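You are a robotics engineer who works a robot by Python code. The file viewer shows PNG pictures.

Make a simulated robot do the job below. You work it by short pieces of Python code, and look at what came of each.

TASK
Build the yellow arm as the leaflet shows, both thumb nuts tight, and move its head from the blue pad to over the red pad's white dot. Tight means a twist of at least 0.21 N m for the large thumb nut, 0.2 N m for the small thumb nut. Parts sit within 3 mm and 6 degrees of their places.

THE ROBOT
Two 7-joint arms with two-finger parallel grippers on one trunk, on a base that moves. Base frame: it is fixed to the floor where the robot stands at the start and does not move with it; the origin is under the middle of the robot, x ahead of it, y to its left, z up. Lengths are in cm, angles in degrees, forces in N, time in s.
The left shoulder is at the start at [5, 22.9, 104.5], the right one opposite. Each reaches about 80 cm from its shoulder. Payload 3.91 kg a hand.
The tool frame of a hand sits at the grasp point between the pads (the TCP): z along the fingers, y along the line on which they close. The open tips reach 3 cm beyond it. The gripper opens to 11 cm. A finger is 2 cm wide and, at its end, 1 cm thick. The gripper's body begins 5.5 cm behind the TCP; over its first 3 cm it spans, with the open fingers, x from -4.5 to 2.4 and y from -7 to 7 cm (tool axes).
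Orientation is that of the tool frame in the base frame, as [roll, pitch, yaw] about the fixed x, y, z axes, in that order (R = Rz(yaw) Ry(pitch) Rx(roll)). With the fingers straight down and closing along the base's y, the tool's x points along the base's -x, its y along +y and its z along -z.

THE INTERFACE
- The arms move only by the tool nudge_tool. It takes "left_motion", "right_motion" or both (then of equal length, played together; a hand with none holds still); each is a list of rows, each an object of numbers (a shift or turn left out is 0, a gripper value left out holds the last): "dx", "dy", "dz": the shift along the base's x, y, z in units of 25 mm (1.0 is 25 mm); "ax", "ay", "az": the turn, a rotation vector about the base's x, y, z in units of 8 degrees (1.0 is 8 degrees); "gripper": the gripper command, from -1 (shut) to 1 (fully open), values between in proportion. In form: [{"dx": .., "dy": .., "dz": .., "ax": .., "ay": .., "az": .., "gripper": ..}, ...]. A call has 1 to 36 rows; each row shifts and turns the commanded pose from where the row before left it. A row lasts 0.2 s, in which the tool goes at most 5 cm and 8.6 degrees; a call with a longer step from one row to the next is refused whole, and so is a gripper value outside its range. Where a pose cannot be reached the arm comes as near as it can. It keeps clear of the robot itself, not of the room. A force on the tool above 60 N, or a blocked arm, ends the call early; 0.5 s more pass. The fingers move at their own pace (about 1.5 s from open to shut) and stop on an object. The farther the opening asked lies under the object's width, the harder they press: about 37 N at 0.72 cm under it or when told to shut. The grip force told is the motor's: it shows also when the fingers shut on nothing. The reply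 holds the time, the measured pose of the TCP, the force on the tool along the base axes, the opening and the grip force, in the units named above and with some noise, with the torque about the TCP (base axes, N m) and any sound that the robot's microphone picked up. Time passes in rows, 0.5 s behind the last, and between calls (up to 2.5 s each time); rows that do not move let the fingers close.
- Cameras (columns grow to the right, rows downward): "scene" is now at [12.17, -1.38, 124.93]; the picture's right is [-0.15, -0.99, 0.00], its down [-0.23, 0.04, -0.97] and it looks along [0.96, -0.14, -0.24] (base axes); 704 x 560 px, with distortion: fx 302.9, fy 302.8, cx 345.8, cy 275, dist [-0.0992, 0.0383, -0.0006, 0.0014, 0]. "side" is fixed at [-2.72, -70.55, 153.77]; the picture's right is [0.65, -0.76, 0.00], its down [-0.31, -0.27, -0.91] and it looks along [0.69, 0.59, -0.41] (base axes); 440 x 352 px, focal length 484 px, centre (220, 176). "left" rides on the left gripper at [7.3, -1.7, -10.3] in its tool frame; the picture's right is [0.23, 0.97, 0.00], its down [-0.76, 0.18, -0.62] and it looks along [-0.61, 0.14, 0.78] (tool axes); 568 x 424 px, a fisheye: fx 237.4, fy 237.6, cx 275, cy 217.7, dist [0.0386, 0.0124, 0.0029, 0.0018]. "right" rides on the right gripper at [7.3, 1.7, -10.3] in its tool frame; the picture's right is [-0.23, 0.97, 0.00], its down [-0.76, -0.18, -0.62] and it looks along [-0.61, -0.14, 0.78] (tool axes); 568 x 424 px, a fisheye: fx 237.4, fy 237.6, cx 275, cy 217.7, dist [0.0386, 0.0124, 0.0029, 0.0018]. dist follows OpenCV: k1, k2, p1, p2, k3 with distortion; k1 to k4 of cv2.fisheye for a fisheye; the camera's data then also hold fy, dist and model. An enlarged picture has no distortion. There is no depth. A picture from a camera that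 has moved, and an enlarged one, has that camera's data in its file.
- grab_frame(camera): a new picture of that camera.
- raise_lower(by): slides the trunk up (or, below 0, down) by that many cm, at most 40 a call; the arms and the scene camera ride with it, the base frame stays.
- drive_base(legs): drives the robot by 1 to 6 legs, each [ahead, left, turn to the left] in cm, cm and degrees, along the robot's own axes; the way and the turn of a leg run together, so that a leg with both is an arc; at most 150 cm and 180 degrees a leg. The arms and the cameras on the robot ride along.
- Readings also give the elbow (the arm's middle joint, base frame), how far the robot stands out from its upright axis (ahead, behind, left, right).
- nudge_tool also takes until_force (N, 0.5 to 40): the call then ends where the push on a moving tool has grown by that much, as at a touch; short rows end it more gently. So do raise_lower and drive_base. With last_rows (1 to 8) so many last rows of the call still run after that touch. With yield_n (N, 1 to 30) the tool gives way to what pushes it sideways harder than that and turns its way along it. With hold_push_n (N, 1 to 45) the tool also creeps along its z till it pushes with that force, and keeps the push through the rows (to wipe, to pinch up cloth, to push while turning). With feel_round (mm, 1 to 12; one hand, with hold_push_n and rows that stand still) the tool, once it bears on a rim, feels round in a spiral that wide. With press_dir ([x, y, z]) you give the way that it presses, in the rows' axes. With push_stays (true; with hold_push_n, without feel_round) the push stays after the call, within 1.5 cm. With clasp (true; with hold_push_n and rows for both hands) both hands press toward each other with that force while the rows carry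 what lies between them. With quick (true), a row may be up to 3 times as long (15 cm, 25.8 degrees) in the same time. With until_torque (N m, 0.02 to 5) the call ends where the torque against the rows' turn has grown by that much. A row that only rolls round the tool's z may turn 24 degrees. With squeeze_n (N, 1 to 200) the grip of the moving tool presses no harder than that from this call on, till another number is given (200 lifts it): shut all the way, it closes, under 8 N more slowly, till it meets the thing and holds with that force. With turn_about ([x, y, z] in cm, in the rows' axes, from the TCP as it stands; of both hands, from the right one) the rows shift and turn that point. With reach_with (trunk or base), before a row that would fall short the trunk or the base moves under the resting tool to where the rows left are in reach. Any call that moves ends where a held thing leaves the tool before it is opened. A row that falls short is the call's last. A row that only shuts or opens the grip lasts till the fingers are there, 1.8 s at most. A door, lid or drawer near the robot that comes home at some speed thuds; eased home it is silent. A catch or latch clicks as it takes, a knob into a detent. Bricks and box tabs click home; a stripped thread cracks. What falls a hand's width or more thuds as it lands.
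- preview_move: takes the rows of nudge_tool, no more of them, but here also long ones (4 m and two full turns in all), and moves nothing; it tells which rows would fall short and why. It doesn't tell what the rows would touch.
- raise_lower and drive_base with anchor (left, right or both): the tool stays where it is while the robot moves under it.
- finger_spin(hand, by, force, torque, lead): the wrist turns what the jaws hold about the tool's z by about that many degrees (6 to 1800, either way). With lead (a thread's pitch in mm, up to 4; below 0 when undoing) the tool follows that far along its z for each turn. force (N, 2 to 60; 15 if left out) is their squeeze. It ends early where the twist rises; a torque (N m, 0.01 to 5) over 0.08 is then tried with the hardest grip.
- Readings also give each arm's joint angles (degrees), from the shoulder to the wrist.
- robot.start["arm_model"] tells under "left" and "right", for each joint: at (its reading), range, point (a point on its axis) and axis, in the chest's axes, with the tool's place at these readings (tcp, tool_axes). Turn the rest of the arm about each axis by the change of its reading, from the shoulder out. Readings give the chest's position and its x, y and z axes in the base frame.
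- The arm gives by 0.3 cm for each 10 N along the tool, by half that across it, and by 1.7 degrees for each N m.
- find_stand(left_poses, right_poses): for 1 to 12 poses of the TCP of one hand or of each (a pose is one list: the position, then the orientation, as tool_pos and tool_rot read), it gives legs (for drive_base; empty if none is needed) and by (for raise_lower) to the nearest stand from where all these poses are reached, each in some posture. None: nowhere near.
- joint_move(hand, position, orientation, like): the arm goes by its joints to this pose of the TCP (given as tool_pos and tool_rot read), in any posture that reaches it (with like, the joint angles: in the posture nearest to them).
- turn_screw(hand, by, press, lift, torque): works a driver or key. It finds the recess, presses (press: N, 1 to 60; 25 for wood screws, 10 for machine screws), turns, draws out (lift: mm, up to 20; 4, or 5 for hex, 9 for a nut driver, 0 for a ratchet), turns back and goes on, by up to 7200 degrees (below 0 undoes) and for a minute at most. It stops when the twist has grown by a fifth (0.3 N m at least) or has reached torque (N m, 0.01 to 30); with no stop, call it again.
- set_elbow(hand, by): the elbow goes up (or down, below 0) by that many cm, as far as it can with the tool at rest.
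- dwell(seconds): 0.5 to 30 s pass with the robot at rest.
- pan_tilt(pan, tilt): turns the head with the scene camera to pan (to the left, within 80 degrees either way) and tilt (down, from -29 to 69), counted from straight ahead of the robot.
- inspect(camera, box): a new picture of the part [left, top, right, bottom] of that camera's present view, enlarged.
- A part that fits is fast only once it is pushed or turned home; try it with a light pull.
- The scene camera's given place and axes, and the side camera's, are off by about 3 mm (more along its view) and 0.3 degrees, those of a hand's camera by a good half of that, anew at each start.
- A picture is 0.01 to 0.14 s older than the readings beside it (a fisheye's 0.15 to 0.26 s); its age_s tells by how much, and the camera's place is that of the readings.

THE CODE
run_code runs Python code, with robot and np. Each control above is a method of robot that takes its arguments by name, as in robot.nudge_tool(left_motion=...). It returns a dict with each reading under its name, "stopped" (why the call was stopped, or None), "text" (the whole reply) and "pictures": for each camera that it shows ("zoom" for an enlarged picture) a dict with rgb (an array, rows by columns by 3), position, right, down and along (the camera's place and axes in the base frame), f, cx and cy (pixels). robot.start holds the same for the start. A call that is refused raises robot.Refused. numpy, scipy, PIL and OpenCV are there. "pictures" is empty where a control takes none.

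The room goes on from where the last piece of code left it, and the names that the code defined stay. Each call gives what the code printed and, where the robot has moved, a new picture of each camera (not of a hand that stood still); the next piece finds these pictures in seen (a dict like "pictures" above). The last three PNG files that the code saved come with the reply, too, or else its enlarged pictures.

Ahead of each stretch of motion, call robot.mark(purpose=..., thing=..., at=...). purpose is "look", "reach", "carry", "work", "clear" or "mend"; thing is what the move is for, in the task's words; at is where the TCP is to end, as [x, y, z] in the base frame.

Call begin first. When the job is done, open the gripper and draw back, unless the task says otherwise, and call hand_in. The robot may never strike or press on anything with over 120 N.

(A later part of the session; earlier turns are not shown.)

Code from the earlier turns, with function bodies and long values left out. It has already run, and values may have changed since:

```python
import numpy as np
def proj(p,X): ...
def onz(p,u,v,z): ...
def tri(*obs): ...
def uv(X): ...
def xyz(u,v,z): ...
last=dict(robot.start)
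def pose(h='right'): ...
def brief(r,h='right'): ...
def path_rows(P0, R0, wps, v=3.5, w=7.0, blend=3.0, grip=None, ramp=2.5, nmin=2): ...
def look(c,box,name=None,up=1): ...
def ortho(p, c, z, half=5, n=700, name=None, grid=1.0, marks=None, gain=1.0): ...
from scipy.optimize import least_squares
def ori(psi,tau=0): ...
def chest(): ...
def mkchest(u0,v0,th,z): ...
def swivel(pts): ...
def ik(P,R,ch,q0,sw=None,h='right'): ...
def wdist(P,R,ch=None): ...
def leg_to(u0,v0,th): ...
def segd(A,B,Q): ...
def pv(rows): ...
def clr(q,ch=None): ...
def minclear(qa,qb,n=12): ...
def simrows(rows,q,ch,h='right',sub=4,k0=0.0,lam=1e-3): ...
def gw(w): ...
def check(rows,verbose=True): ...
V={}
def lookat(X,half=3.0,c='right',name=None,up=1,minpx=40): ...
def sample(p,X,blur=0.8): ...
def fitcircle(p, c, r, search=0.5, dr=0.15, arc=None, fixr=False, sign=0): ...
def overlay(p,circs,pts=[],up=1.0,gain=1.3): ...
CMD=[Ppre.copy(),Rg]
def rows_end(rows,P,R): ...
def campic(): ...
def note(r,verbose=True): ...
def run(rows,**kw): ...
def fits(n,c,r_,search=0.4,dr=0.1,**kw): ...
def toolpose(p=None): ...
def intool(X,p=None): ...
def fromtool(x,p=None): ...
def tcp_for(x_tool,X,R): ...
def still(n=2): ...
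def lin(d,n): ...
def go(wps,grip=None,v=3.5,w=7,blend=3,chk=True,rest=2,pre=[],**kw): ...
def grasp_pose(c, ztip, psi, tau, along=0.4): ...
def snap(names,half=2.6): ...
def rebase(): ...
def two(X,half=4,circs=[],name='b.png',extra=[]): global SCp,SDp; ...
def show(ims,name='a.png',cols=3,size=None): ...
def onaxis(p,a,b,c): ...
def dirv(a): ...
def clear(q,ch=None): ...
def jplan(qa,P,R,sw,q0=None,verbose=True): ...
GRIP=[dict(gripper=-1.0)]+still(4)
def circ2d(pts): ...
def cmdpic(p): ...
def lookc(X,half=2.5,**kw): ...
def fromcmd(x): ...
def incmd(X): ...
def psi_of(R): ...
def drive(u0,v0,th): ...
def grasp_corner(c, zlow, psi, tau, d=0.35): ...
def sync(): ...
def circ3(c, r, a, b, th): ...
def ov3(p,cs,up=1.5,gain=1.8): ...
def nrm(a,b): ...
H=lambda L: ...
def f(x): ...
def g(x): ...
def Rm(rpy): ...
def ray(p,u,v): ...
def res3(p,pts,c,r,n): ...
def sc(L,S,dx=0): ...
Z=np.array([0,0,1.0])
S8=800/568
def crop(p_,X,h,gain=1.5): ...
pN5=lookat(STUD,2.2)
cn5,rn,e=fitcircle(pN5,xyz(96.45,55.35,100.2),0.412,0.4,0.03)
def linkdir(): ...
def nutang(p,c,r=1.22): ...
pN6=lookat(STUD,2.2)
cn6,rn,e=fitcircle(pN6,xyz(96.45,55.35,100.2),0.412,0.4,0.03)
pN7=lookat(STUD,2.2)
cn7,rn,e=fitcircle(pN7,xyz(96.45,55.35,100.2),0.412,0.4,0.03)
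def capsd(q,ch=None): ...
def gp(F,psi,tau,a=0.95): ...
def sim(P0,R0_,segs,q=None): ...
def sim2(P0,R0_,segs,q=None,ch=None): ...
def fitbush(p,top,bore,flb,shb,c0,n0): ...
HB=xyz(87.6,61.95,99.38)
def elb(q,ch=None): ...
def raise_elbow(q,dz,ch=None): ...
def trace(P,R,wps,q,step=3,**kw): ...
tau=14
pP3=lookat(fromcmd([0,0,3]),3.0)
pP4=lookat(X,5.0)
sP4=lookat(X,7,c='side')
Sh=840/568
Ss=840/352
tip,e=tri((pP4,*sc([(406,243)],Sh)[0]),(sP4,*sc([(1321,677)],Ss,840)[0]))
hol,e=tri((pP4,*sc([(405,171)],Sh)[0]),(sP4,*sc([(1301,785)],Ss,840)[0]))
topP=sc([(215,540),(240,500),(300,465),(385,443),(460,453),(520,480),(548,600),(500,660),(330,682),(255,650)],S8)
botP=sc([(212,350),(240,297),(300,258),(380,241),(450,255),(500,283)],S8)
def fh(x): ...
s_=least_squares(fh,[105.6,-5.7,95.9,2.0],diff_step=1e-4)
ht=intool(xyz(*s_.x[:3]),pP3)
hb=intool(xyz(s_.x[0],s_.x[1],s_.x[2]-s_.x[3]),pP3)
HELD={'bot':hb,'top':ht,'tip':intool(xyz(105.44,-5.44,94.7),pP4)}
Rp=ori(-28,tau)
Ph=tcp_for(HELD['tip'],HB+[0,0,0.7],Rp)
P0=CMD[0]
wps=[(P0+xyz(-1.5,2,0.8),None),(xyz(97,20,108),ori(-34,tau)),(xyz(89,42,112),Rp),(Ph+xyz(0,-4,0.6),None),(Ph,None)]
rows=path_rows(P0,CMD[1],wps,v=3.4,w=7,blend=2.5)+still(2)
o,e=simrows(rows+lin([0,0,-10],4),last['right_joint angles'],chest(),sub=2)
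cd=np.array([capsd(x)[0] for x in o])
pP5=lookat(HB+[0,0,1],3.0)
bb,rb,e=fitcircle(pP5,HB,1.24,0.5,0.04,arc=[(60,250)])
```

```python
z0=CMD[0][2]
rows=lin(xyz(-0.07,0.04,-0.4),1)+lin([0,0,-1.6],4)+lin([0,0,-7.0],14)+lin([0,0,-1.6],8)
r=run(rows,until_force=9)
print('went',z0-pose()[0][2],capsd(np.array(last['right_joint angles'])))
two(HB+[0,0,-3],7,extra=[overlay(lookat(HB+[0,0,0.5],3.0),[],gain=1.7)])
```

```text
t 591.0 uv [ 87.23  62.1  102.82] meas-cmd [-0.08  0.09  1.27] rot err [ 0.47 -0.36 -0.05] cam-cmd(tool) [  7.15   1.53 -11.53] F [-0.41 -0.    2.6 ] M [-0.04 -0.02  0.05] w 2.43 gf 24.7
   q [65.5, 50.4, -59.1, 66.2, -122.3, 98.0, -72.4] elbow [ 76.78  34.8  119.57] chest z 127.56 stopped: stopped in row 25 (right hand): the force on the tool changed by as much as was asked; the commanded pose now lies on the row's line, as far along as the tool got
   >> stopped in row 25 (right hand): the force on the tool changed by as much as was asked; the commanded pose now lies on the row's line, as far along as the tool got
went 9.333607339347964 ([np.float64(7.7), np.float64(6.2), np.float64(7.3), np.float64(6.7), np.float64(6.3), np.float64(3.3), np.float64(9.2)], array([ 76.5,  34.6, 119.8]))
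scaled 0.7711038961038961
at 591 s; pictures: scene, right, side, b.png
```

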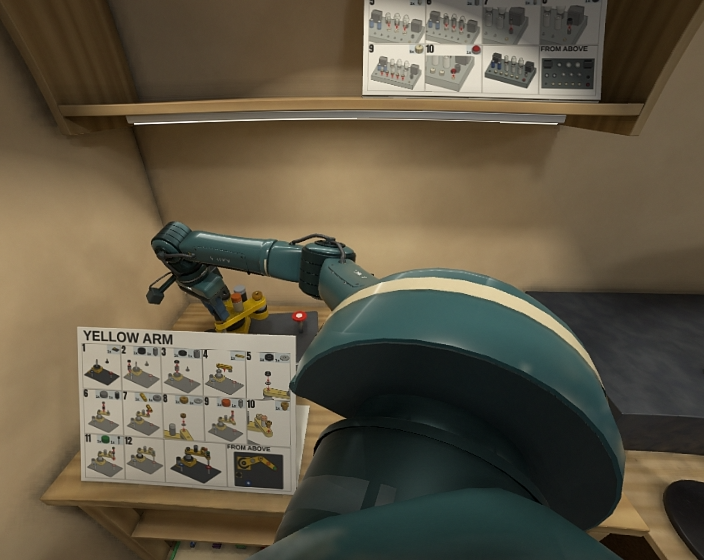

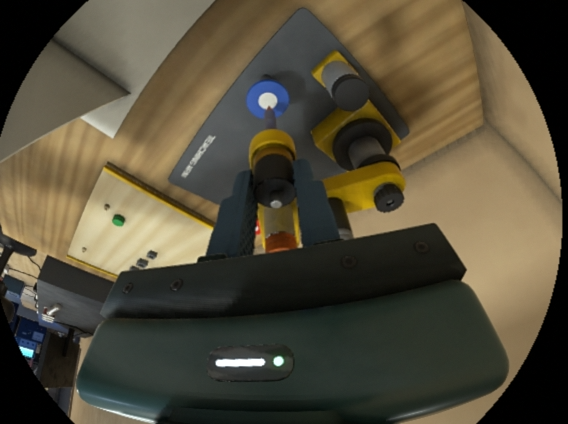

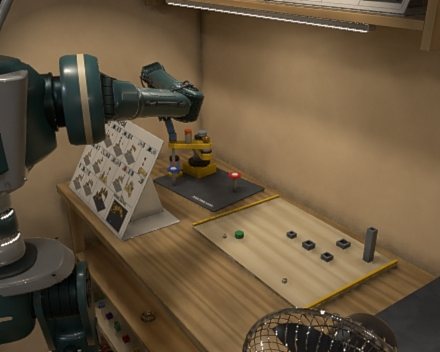

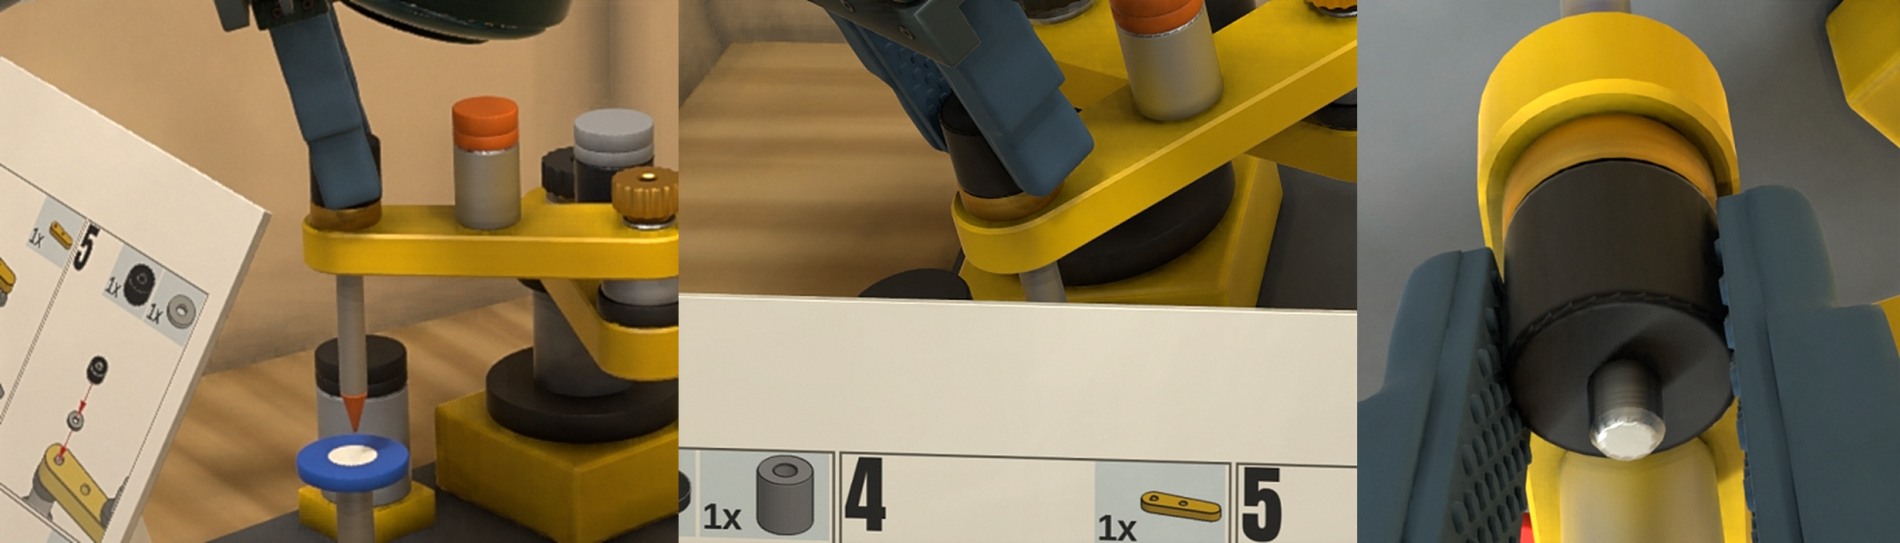

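```python
pG0=lookat(HB+[0,0,0.2]+dirv(152)*1.25,1.0,minpx=16)
pa=lookat(HB,1.0,c='scene');pb=lookat(HB,1.0,c='side')
show([overlay(pG0,[],gain=1.6),crop(pa,HB+[0,0,0.3],110),crop(pb,HB+[0,0,0.3],60)],'a.png',size=620,cols=3)
```

```text
at 591 s; pictures: a.png
```

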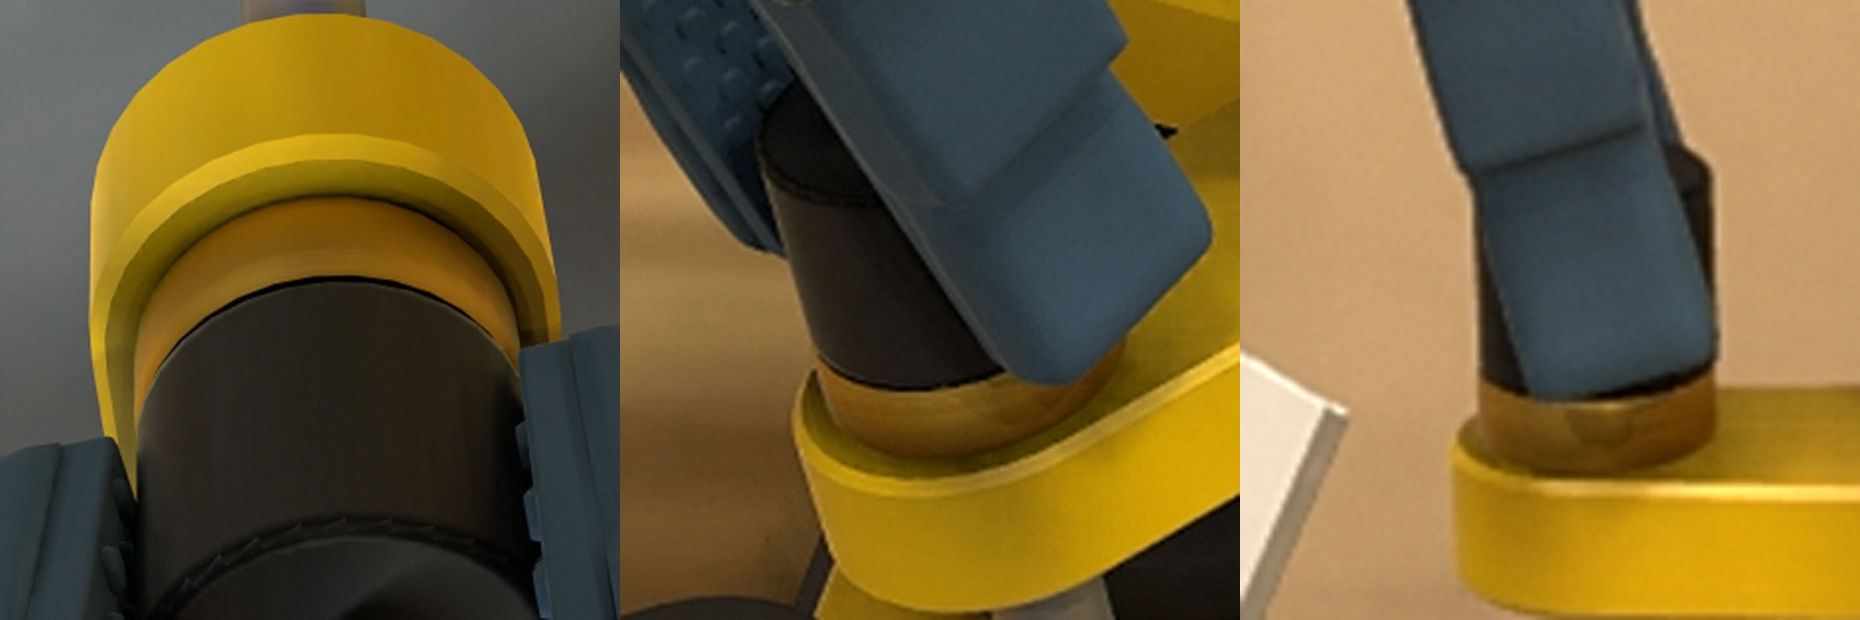

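```python
robot.mark(purpose='work',thing='probe',at=list(CMD[0]+[0,0,-0.1]))
r=run(lin([0,0,-1.0],6),until_force=12)
pG1=lookat(HB+[0,0,0.2]+dirv(152)*1.25,1.0,minpx=16)
show([overlay(pG0,[],gain=1.6),overlay(pG1,[],gain=1.6)],'a.png',size=700)
```

```text
t 592.7 uv [ 87.2   62.04 102.77] meas-cmd [-0.03 -0.06  0.95] rot err [ 0.51 -0.27  0.05] cam-cmd(tool) [  6.95   1.63 -11.24] F [-0.22  1.29  2.9 ] M [ 0.02 -0.05  0.  ] w 2.43 gf 24.5
   q [65.6, 50.3, -59.2, 65.9, -122.2, 97.9, -72.6] elbow [ 76.59  34.98 119.72] chest z 127.54 stopped: stopped in row 6 (right hand): the force on the tool changed by as much as was asked; the commanded pose now lies on the row's line, as far along as the tool got
   >> stopped in row 6 (right hand): the force on the tool changed by as much as was asked; the commanded pose now lies on the row's line, as far along as the tool got
at 593 s; pictures: scene, side, a.png
```

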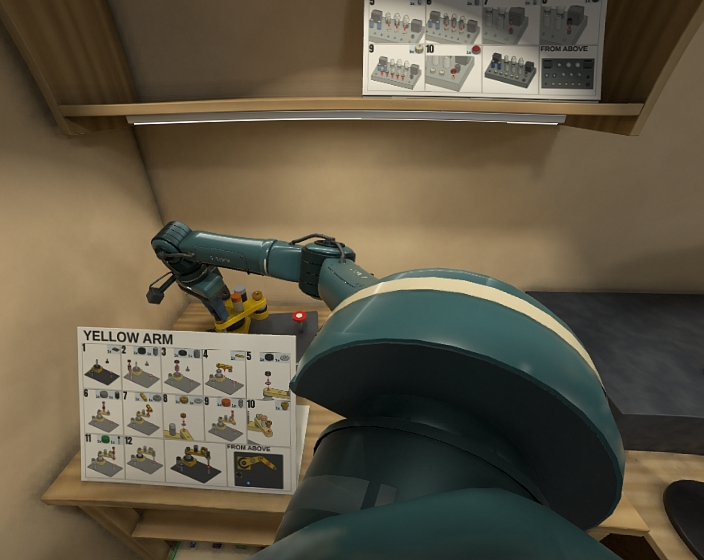

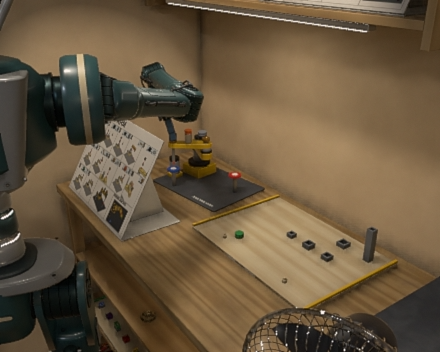

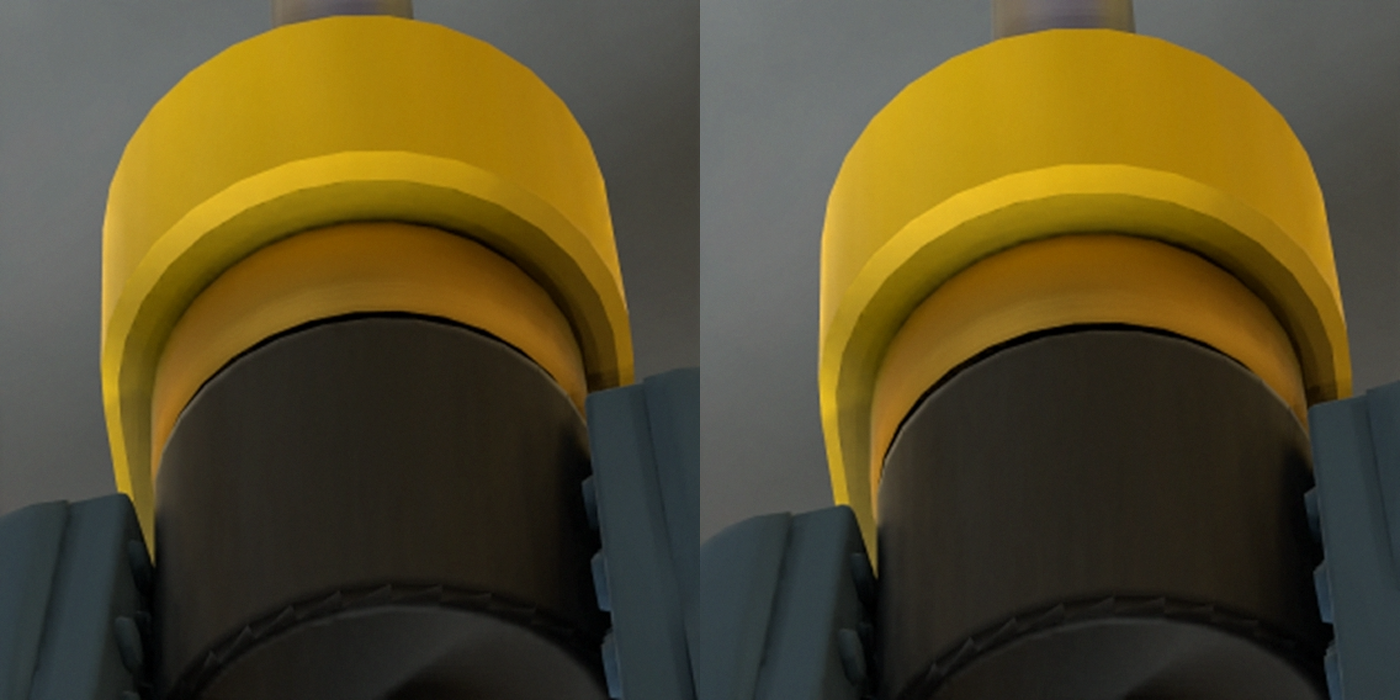

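```python
sync();P0,R0c=CMD
robot.mark(purpose='clear',thing='probe',at=list(P0+[0,0,4.5]))
r=run([dict(gripper=gw(4.1))],squeeze_n=200)
pP6=lookat(HB+[0,0,2.0],2.4)
for zz in [101.45,101.6]:
    cp,rp,e=fitcircle(pP6,xyz(87.55,62.0,zz),1.24,0.5,0.06);print(uv(cp),rp,e)
cg,rg,e=fitcircle(V['capGreen'][0],xyz(85.8,22.5,84.2),1.25,0.6,0.08);print('green',uv(cg),rg,e)
GC=xyz(85.75,22.45,84.2);psi=-37
robot.mark(purpose='reach',thing='green cap',at=list(GC+[0,0,2.0]))
wps=[(P0+[0,0,4.5],None),(xyz(87.5,48,107),ori(psi,5)),(GC+xyz(0.3,4,13),ori(psi,0)),(GC+[0,0,5.4],None)]
r=go(wps,v=3.6,w=7.5,blend=2.5,chk=2.5);sync()
pG=lookat(GC,2.4);V['capGreen'].append(pG)
ims=fits('capGreen',GC,1.22,search=0.5,dr=0.08)
show(ims+[overlay(pP6,[(cp,rp)],gain=1.8)],'a.png')
two(HB+[0,0,-3],7)
```

```text
t 593.5 uv [ 87.35  62.05 102.72] meas-cmd [ 0.09 -0.   -0.07] rot err [-0.04 -0.01  0.04] cam-cmd(tool) [  7.21   1.72 -10.1 ] F [-0.24  0.15 -0.3 ] M [-0.01  0.01 -0.01] w 4.13 gf 0.0
   q [65.4, 50.6, -59.2, 66.3, -122.1, 97.9, -72.4] elbow [ 76.7   34.46 119.96] chest z 127.56 stopped: None
[ 87.77  61.95 101.45] 1.2187798773193714 0.00739960769041032
[ 87.64  62.04 101.6 ] 1.19970230164885 0.007100600382697549
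green [85.37 22.4  84.2 ] 1.3052951928411747 0.015391195457215123
rows 19 clear {'leaf': 3.3, 'wall': 21.8, 'left': 15.1, 'shelf': 9.5} maxerr 0.0 q end [ 37. 108. -95. 101. -81.  33. -86.]
preview: every row is in reach
t 597.4 uv [85.61 22.45 89.51] meas-cmd [-0.14  0.   -0.09] rot err [-0.38  0.16 -0.  ] cam-cmd(tool) [  7.28   1.69 -10.27] F [-0.1  -0.44 -0.2 ] M [ 0.01  0.02 -0.04] w 4.13 gf 0.0
   q [35.5, 107.8, -93.3, 100.9, -80.5, 33.1, -85.6] elbow [ 75.2    9.53 133.53] chest z 127.44 stopped: None
  capGreen [85.37 22.4  84.2 ] 1.303 0.014
  capGreen [85.44 22.55 84.2 ] 1.296 0.014
  tri [85.51 22.46 83.93] [0.01, 0.01]
at 597 s; pictures: scene, right, side, a.png, b.png
```

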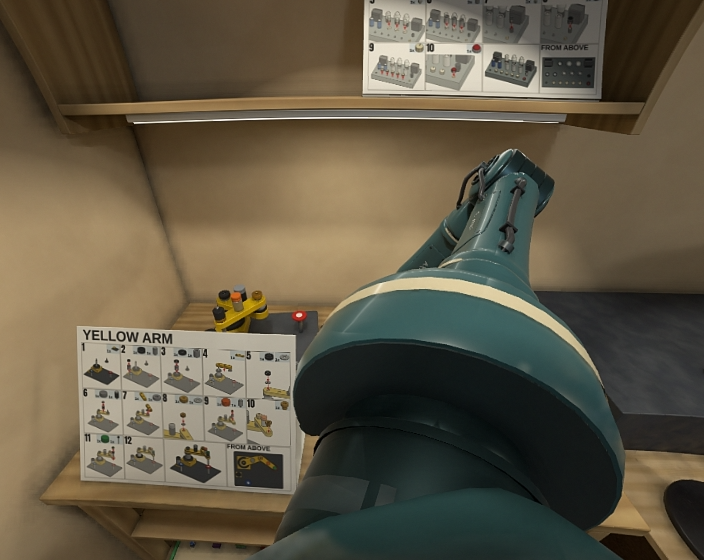

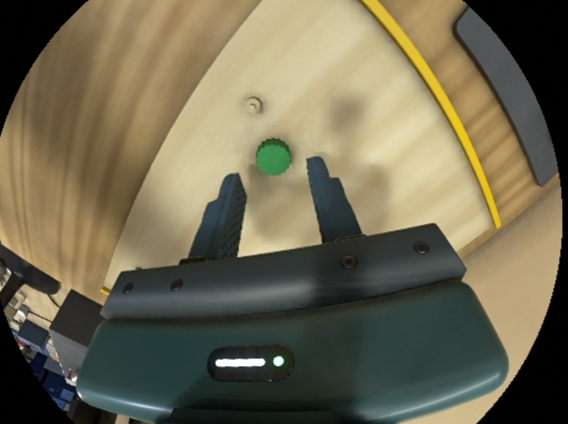

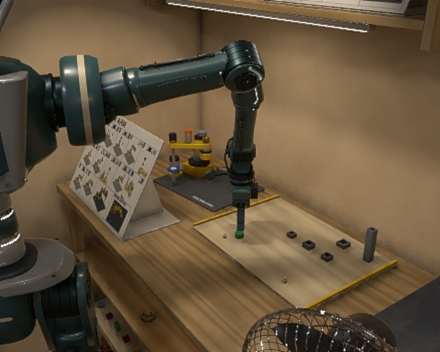

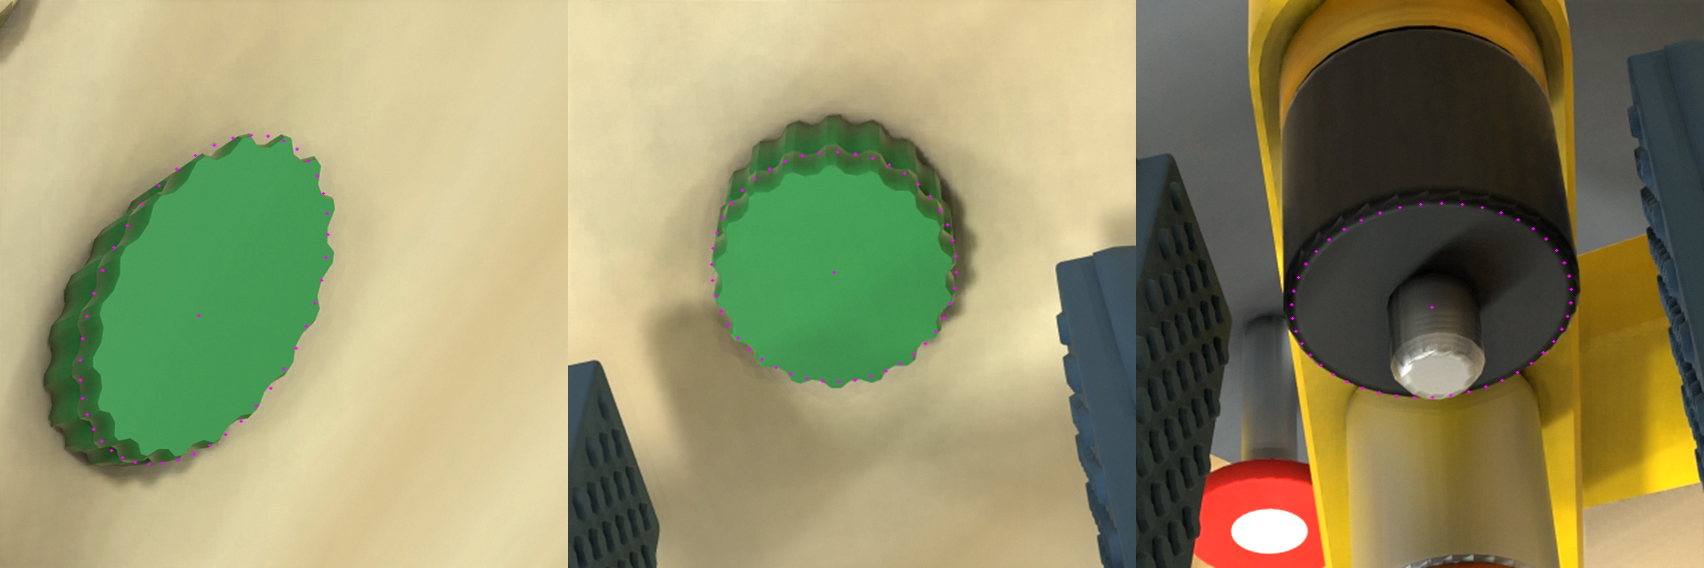

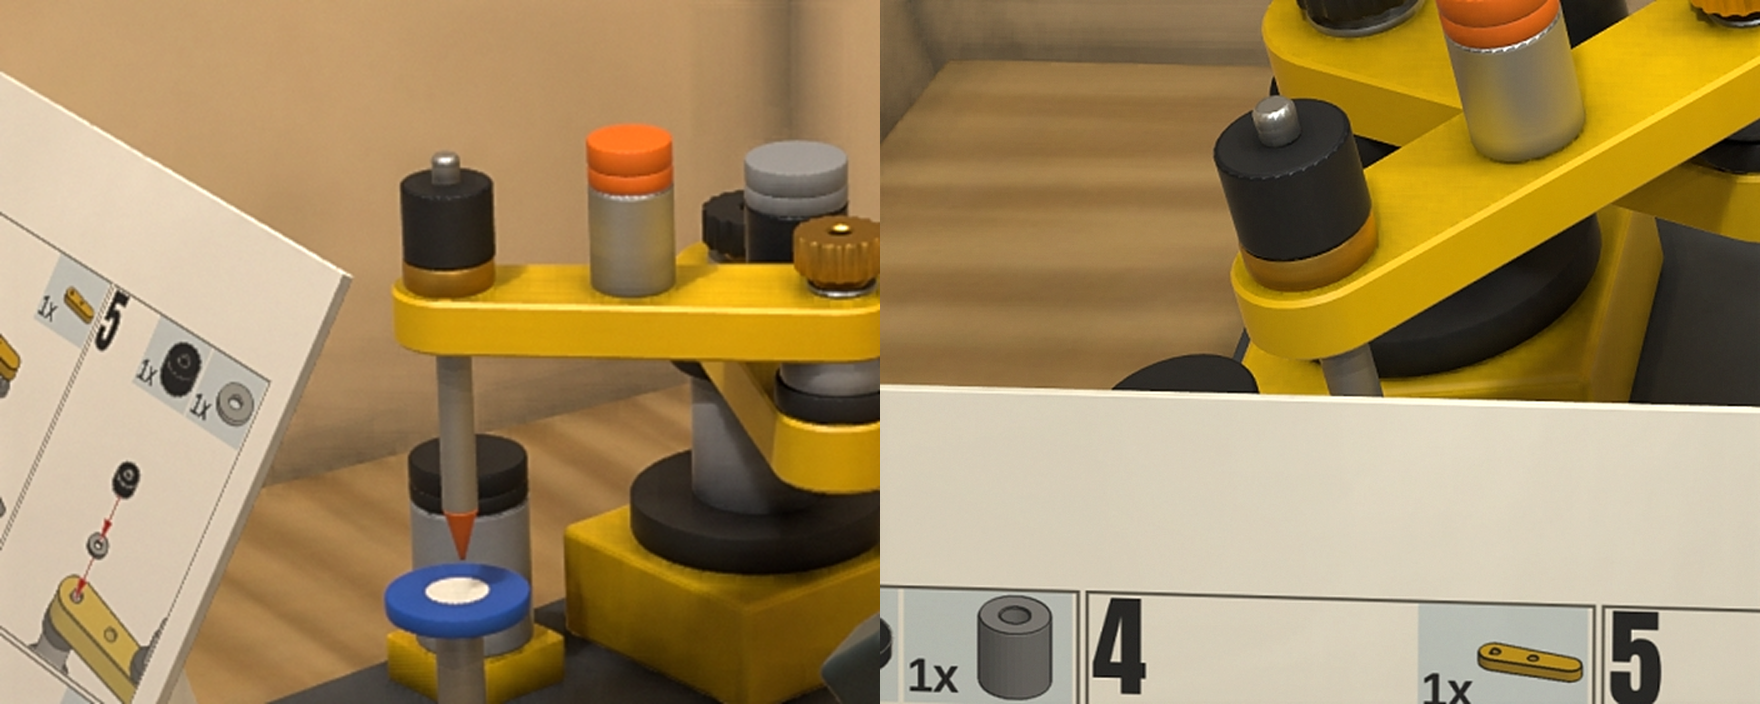

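```python
tg=[(268,166),(225,173),(187,196),(160,232),(149,275),(157,320),(185,358),(225,381),(268,387),(312,381),(352,358),(379,320),(388,275),(376,232),(349,196),(311,174)]
s_=least_squares(lambda x:res3(pG,tg,xyz(x[0],x[1],84.28),x[2],Z),[85.5,22.5,1.26],diff_step=1e-4);print(s_.x.round(2),np.abs(s_.fun).max())
Fp=xyz(s_.x[0],s_.x[1],84.28);GC=(fromcmd(intool(Fp,pG))+Fp)/2;print(uv(GC))
G=np.array([GC[0],GC[1],86.1])
r=go([(G+[0,0,1.5],ori(psi,0)),(G,None)],v=1.2,blend=0.8,rest=1,chk=2.5)
r=run(GRIP)
pG2=lookat(GC,2.2)
show([overlay(pG2,[(fromtool([0,0,1.85],pG2),1.26),(fromtool([0,0,3.22],pG2),1.26)],gain=1.5)],'a.png',size=800)
```

```text
[85.52 22.5   1.26] 0.01998852962364667
[85.48 22.51 84.26]
rows 7 clear {'leaf': 12.4, 'wall': 23.0, 'left': 54.4, 'shelf': 9.8} maxerr 0.0 q end [ 34. 102. -96.  97. -82.  29. -84.]
preview: every row is in reach
t 598.9 uv [85.48 22.4  86.05] meas-cmd [-0.   -0.11 -0.05] rot err [ 0.28  0.04 -0.  ] cam-cmd(tool) [  7.13   1.66 -10.34] F [0.41 0.83 0.2 ] M [-0.07  0.02  0.01] w 4.13 gf 0.1
   q [33.9, 102.6, -96.0, 97.1, -80.7, 28.3, -84.9] elbow [ 76.55  10.85 131.2 ] chest z 127.44 stopped: None
t 600.5 uv [85.49 22.41 86.05] meas-cmd [ 0.01 -0.1  -0.05] rot err [ 0.28  0.04 -0.  ] cam-cmd(tool) [  7.14   1.67 -10.35] F [ 1.24 -0.41 -0.3 ] M [-0.03 -0.04  0.03] w 2.52 gf 37.2
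   q [33.9, 102.6, -96.0, 97.1, -80.7, 28.3, -84.9] elbow [ 76.55  10.85 131.2 ] chest z 127.44 stopped: None
at 601 s; pictures: scene, right, side, a.png
```

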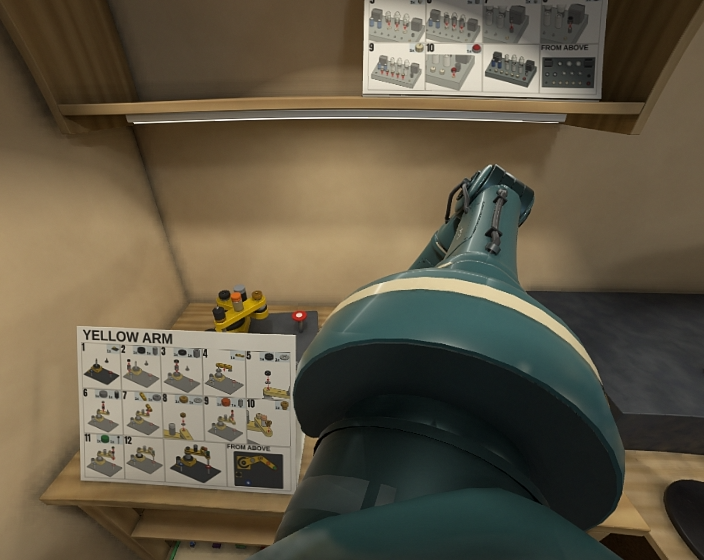

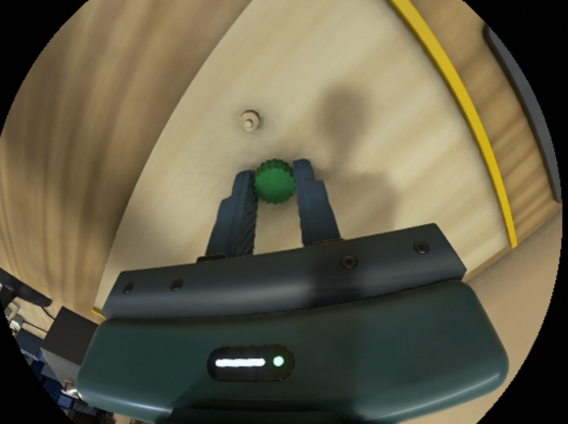

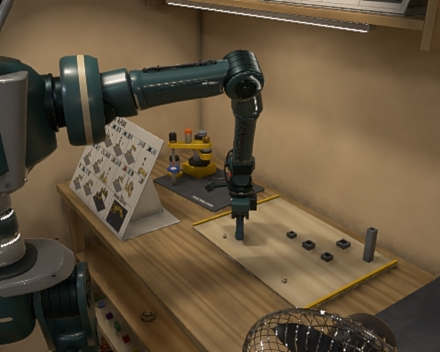

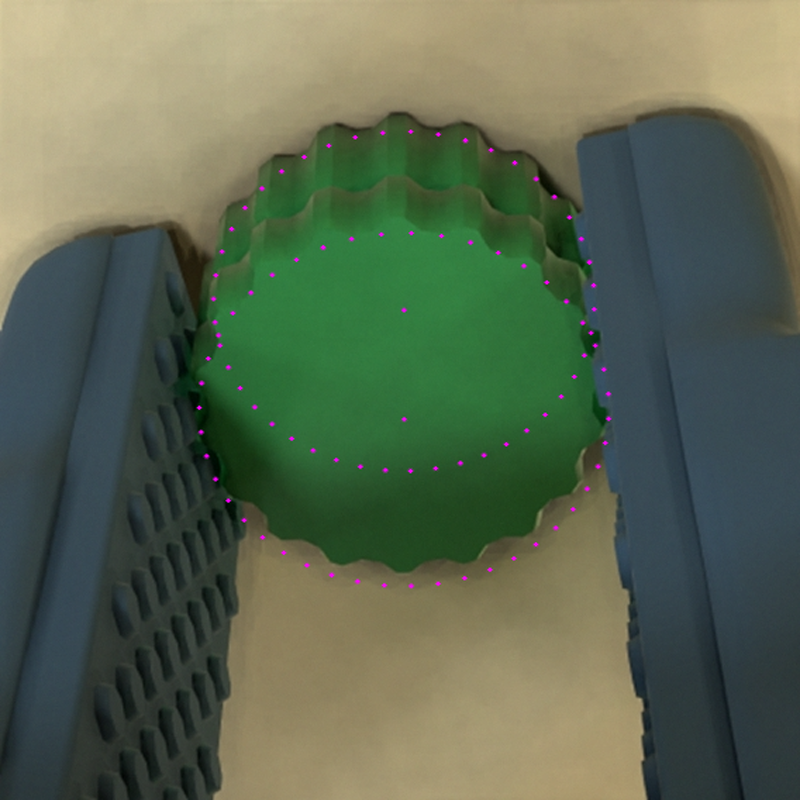

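```python
HELD={'top':np.array([0.11,0.0,1.85]),'bot':np.array([0.11,0,3.22])}
PH=xyz(87.63,62.0,101.55)
Rp=ori(-37,0);Pp=tcp_for(HELD['bot'],PH+[0,0,0.75+0.65],Rp)
robot.mark(purpose='carry',thing='green cap',at=list(Pp+[0,0,-1.4]))
P0=CMD[0]
wps=[(P0+[0,0,6],None),(xyz(87.5,40,106),Rp),(Pp+xyz(0,-3.5,1.4),Rp),(Pp,None)]
r=go(wps,v=3.4,w=7,blend=2.5,chk=2.5)
print(capsd(np.array(last['right_joint angles'])))
pG3=lookat(fromcmd(HELD['bot']),2.8)
show([overlay(pG3,[(fromtool(HELD['top'],pG3),1.28),(fromtool(HELD['bot'],pG3),1.28),(PH,1.24),(PH-[0,0,2.15],1.24)],gain=1.7)],'a.png',size=800)
two(PH+[0,0,0.5],3)
```

```text
rows 20 clear {'leaf': 5.6, 'wall': 21.0, 'left': 15.1, 'shelf': 8.5} maxerr 0.0 q end [  66.   52.  -49.   61. -113.  101.  -71.]
preview: every row is in reach
t 604.6 uv [ 87.78  61.86 106.14] meas-cmd [ 0.07 -0.07 -0.03] rot err [ 0.28  0.04 -0.  ] cam-cmd(tool) [  7.21   1.67 -10.42] F [ 0.27 -0.24  0.3 ] M [-0.01  0.04 -0.02] w 2.52 gf 37.0
   q [66.1, 51.8, -50.5, 61.0, -112.6, 99.8, -70.9] elbow [ 76.95  33.7  120.7 ] chest z 127.73 stopped: None
([np.float64(8.8), np.float64(7.3), np.float64(8.9), np.float64(10.4), np.float64(8.6), np.float64(9.9), np.float64(10.8)], array([ 77. ,  34.2, 120.6]))
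at 605 s; pictures: scene, right, side, a.png, b.png
```

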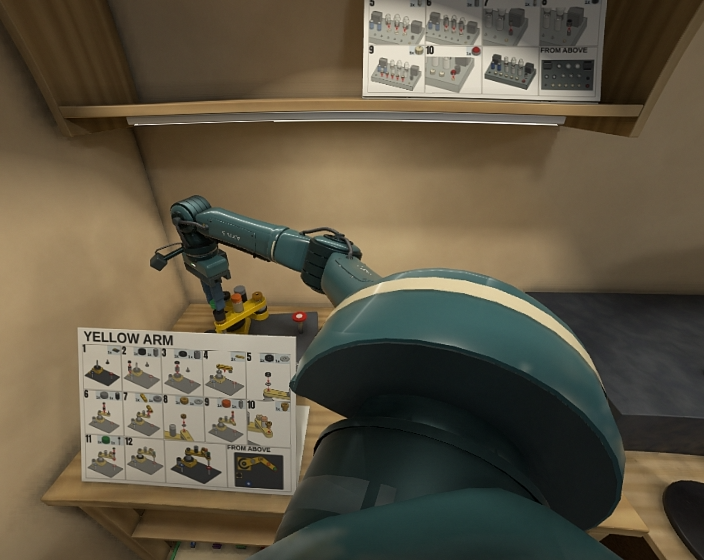

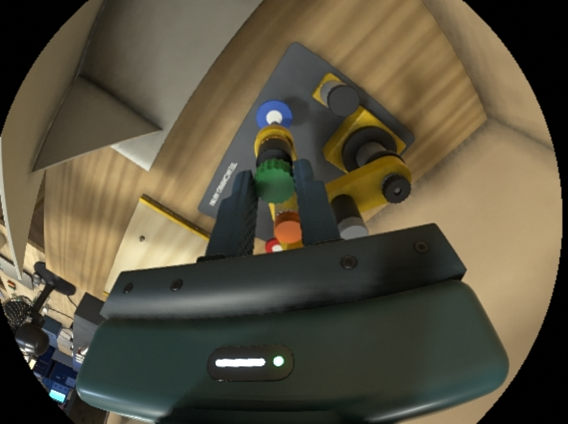

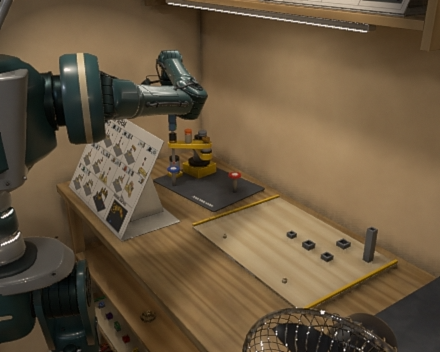

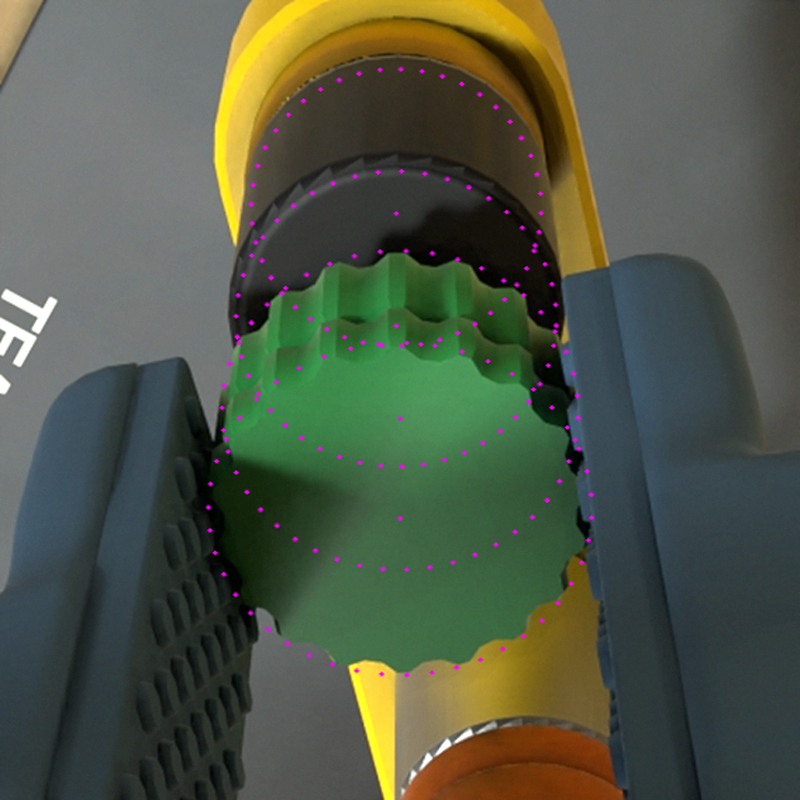

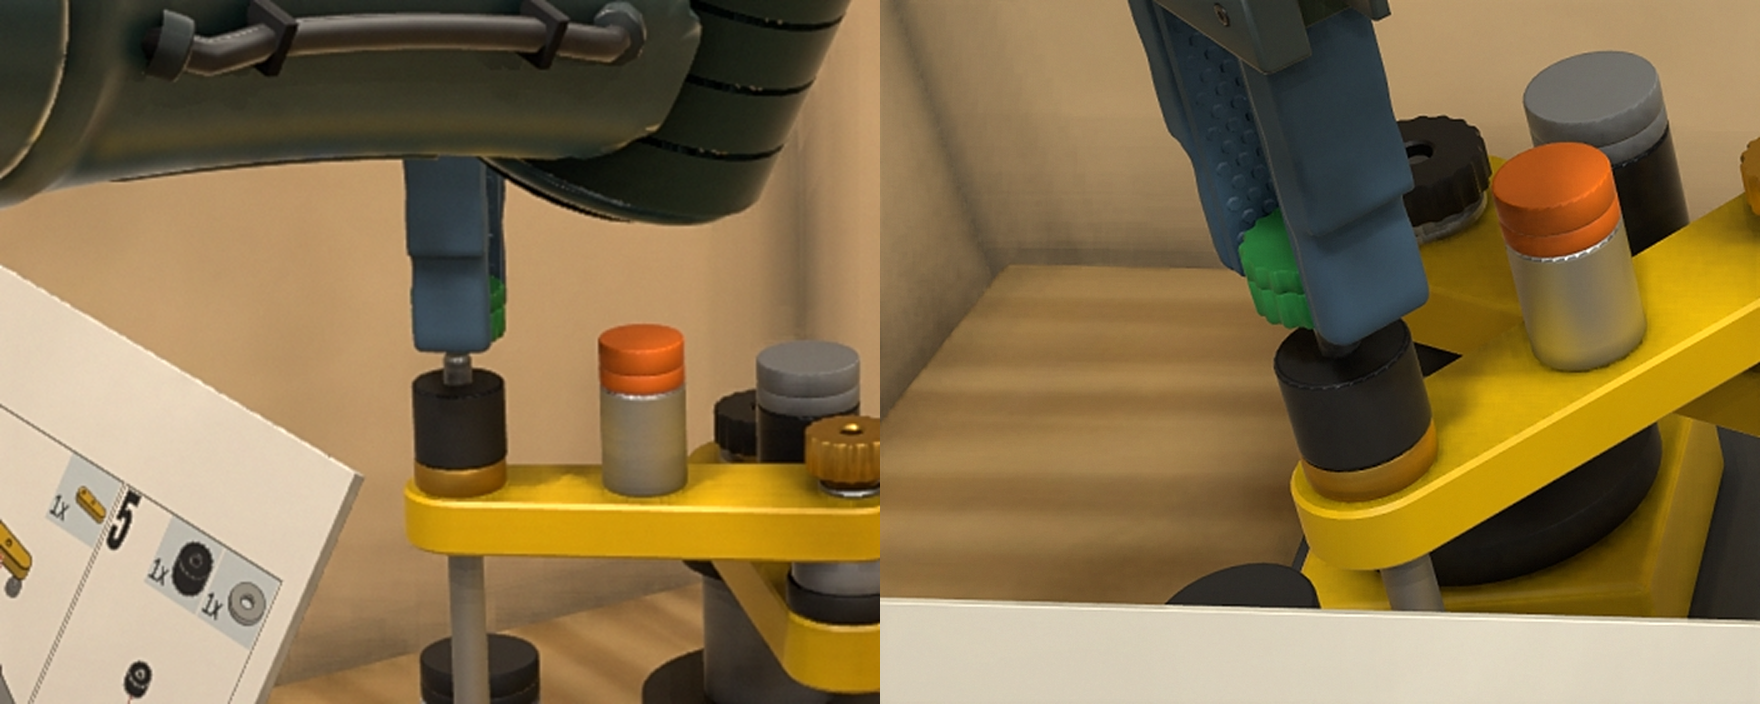

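```python
rim=sc([(230,295),(243,240),(285,190),(340,161),(395,153),(455,162),(510,192),(550,245),(563,300)],S8)
s_=least_squares(lambda x:res3(pG3,rim,xyz(x[0],x[1],101.5),x[2],Z),[87.6,62,1.26],diff_step=1e-4);cb_=uv(fromtool(HELD['bot'],pG3));print(s_.x.round(2),cb_)
d=np.clip((s_.x[:2]-cb_[:2]+np.array([-0.075,0.05]))/2,-0.15,0.15);print(d)
rows=lin(xyz(d[0],d[1],-0.3),1)+lin([0,0,-1.9],10)
r=run(rows,until_force=12)
two(PH,3,extra=[overlay(lookat(PH,2.8),[],gain=1.7)])
```

```text
[87.59 62.05  1.3 ] [ 87.65  62.02 103.05]
[-0.07  0.04]
t 607.5 uv [ 87.7   61.88 104.74] meas-cmd [ 0.05 -0.1   0.77] rot err [ 0.36 -0.02  0.1 ] cam-cmd(tool) [  7.08   1.68 -11.  ] F [-0.73 -0.39  1.7 ] M [-0.02 -0.    0.01] w 2.52 gf 37.2
   q [64.8, 51.7, -50.9, 60.9, -112.6, 97.9, -70.8] elbow [ 77.01  33.96 120.14] chest z 127.72 stopped: stopped in row 11 (right hand): the force on the tool changed by as much as was asked; the commanded pose now lies on the row's line, as far along as the tool got
   >> heard: snap
   >> stopped in row 11 (right hand): the force on the tool changed by as much as was asked; the commanded pose now lies on the row's line, as far along as the tool got
scaled 0.7711038961038961
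at 608 s; pictures: scene, right, side, b.png
```

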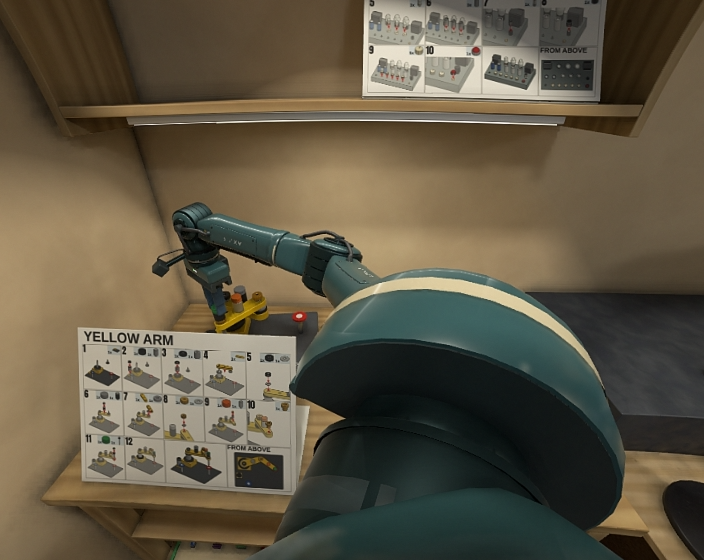

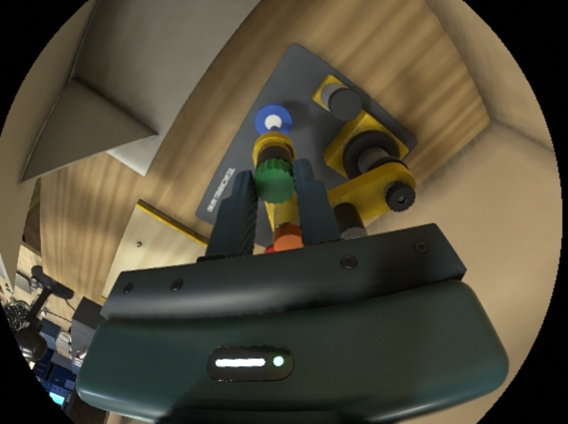

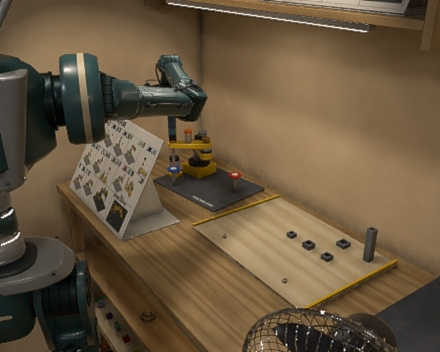

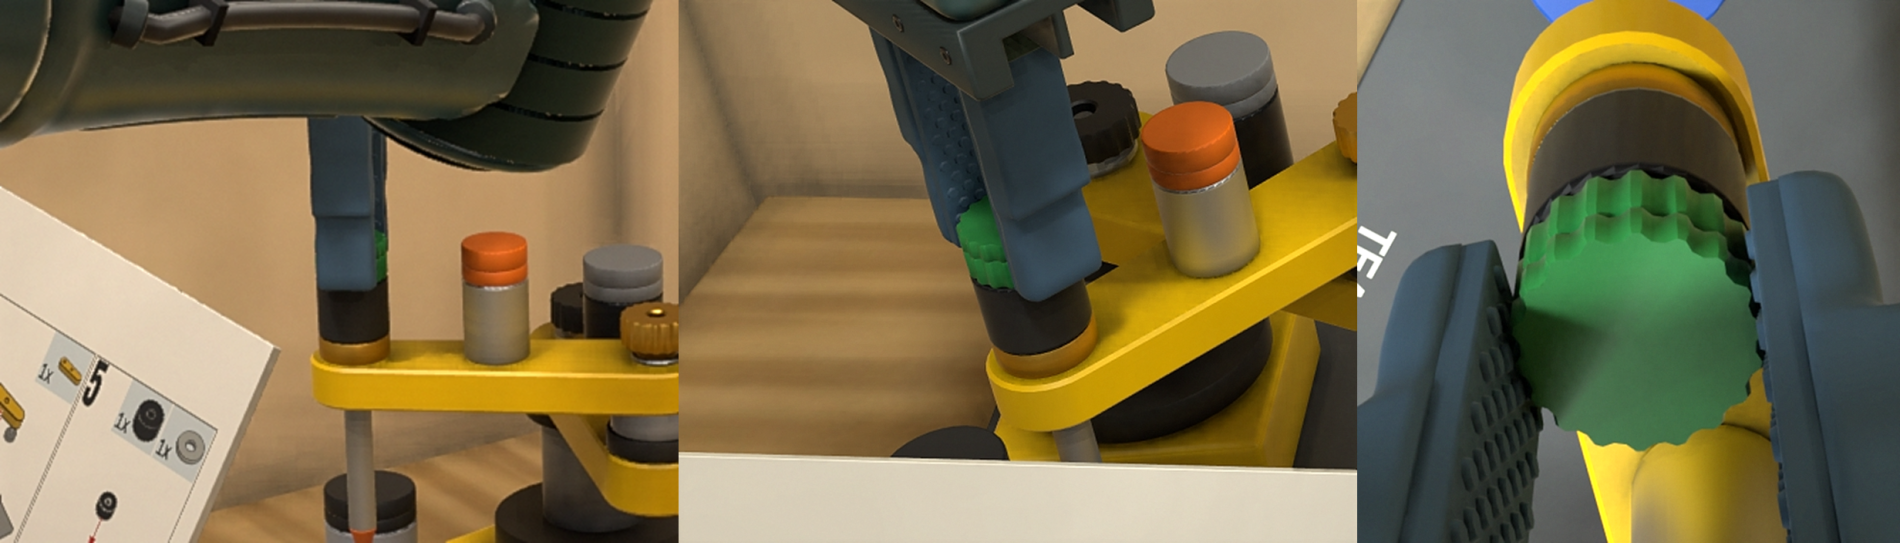

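```python
ims=[]
for p_,c_ in [(pN5,cn5),(pN6,cn6),(pN7,cn7)]:
    # link's top edge on the camera side
    base=np.array([c_[0],c_[1],98.6]);ang=144.0;ts=np.linspace(0.3,2.6,24);offs=np.linspace(1.3,2.2,181);P_=[]
    for t in ts:
        X=base+dirv(ang)*t+offs[:,None]*dirv(ang-90)
        q_=proj(p_,X)
        if q_.min()<2 or q_.max()>565: continue
        im=sample(p_,X[None],0.8)[0].sum(-1);g=np.abs(np.gradient(im));P_.append((t,offs[np.argmax(g)]))
    P_=np.array(P_);k=np.polyfit(P_[:,0],P_[:,1],1);res=P_[:,1]-np.polyval(k,P_[:,0])
    print(len(P_),'edge dir',round(ang-np.degrees(np.arctan(k[0])),2),res.std().round(4),'nut',[nutang(p_,c_,r_)[0][0] for r_ in (1.19,1.22)])
    ims.append(ortho(p_,c_,98.6,half=3,n=600,gain=1.6))
show(ims,'a.png')
```

```text
Traceback (most recent call last):
  File "code189", line 11, in <module>
    P_=np.array(P_);k=np.polyfit(P_[:,0],P_[:,1],1);res=P_[:,1]-np.polyval(k,P_[:,0])
                                 ~~^^^^^
IndexError: too many indices for array: array is 1-dimensional, but 2 were indexed
at 608 s; pictures: none, as the robot has not moved
```

```python
show([ortho(p_,c_,98.6,half=3,n=620,gain=1.8) for p_,c_ in [(pN5,cn5),(pN6,cn6),(pN7,cn7)]],'a.png')
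```

```text
at 608 s; pictures: a.png
```

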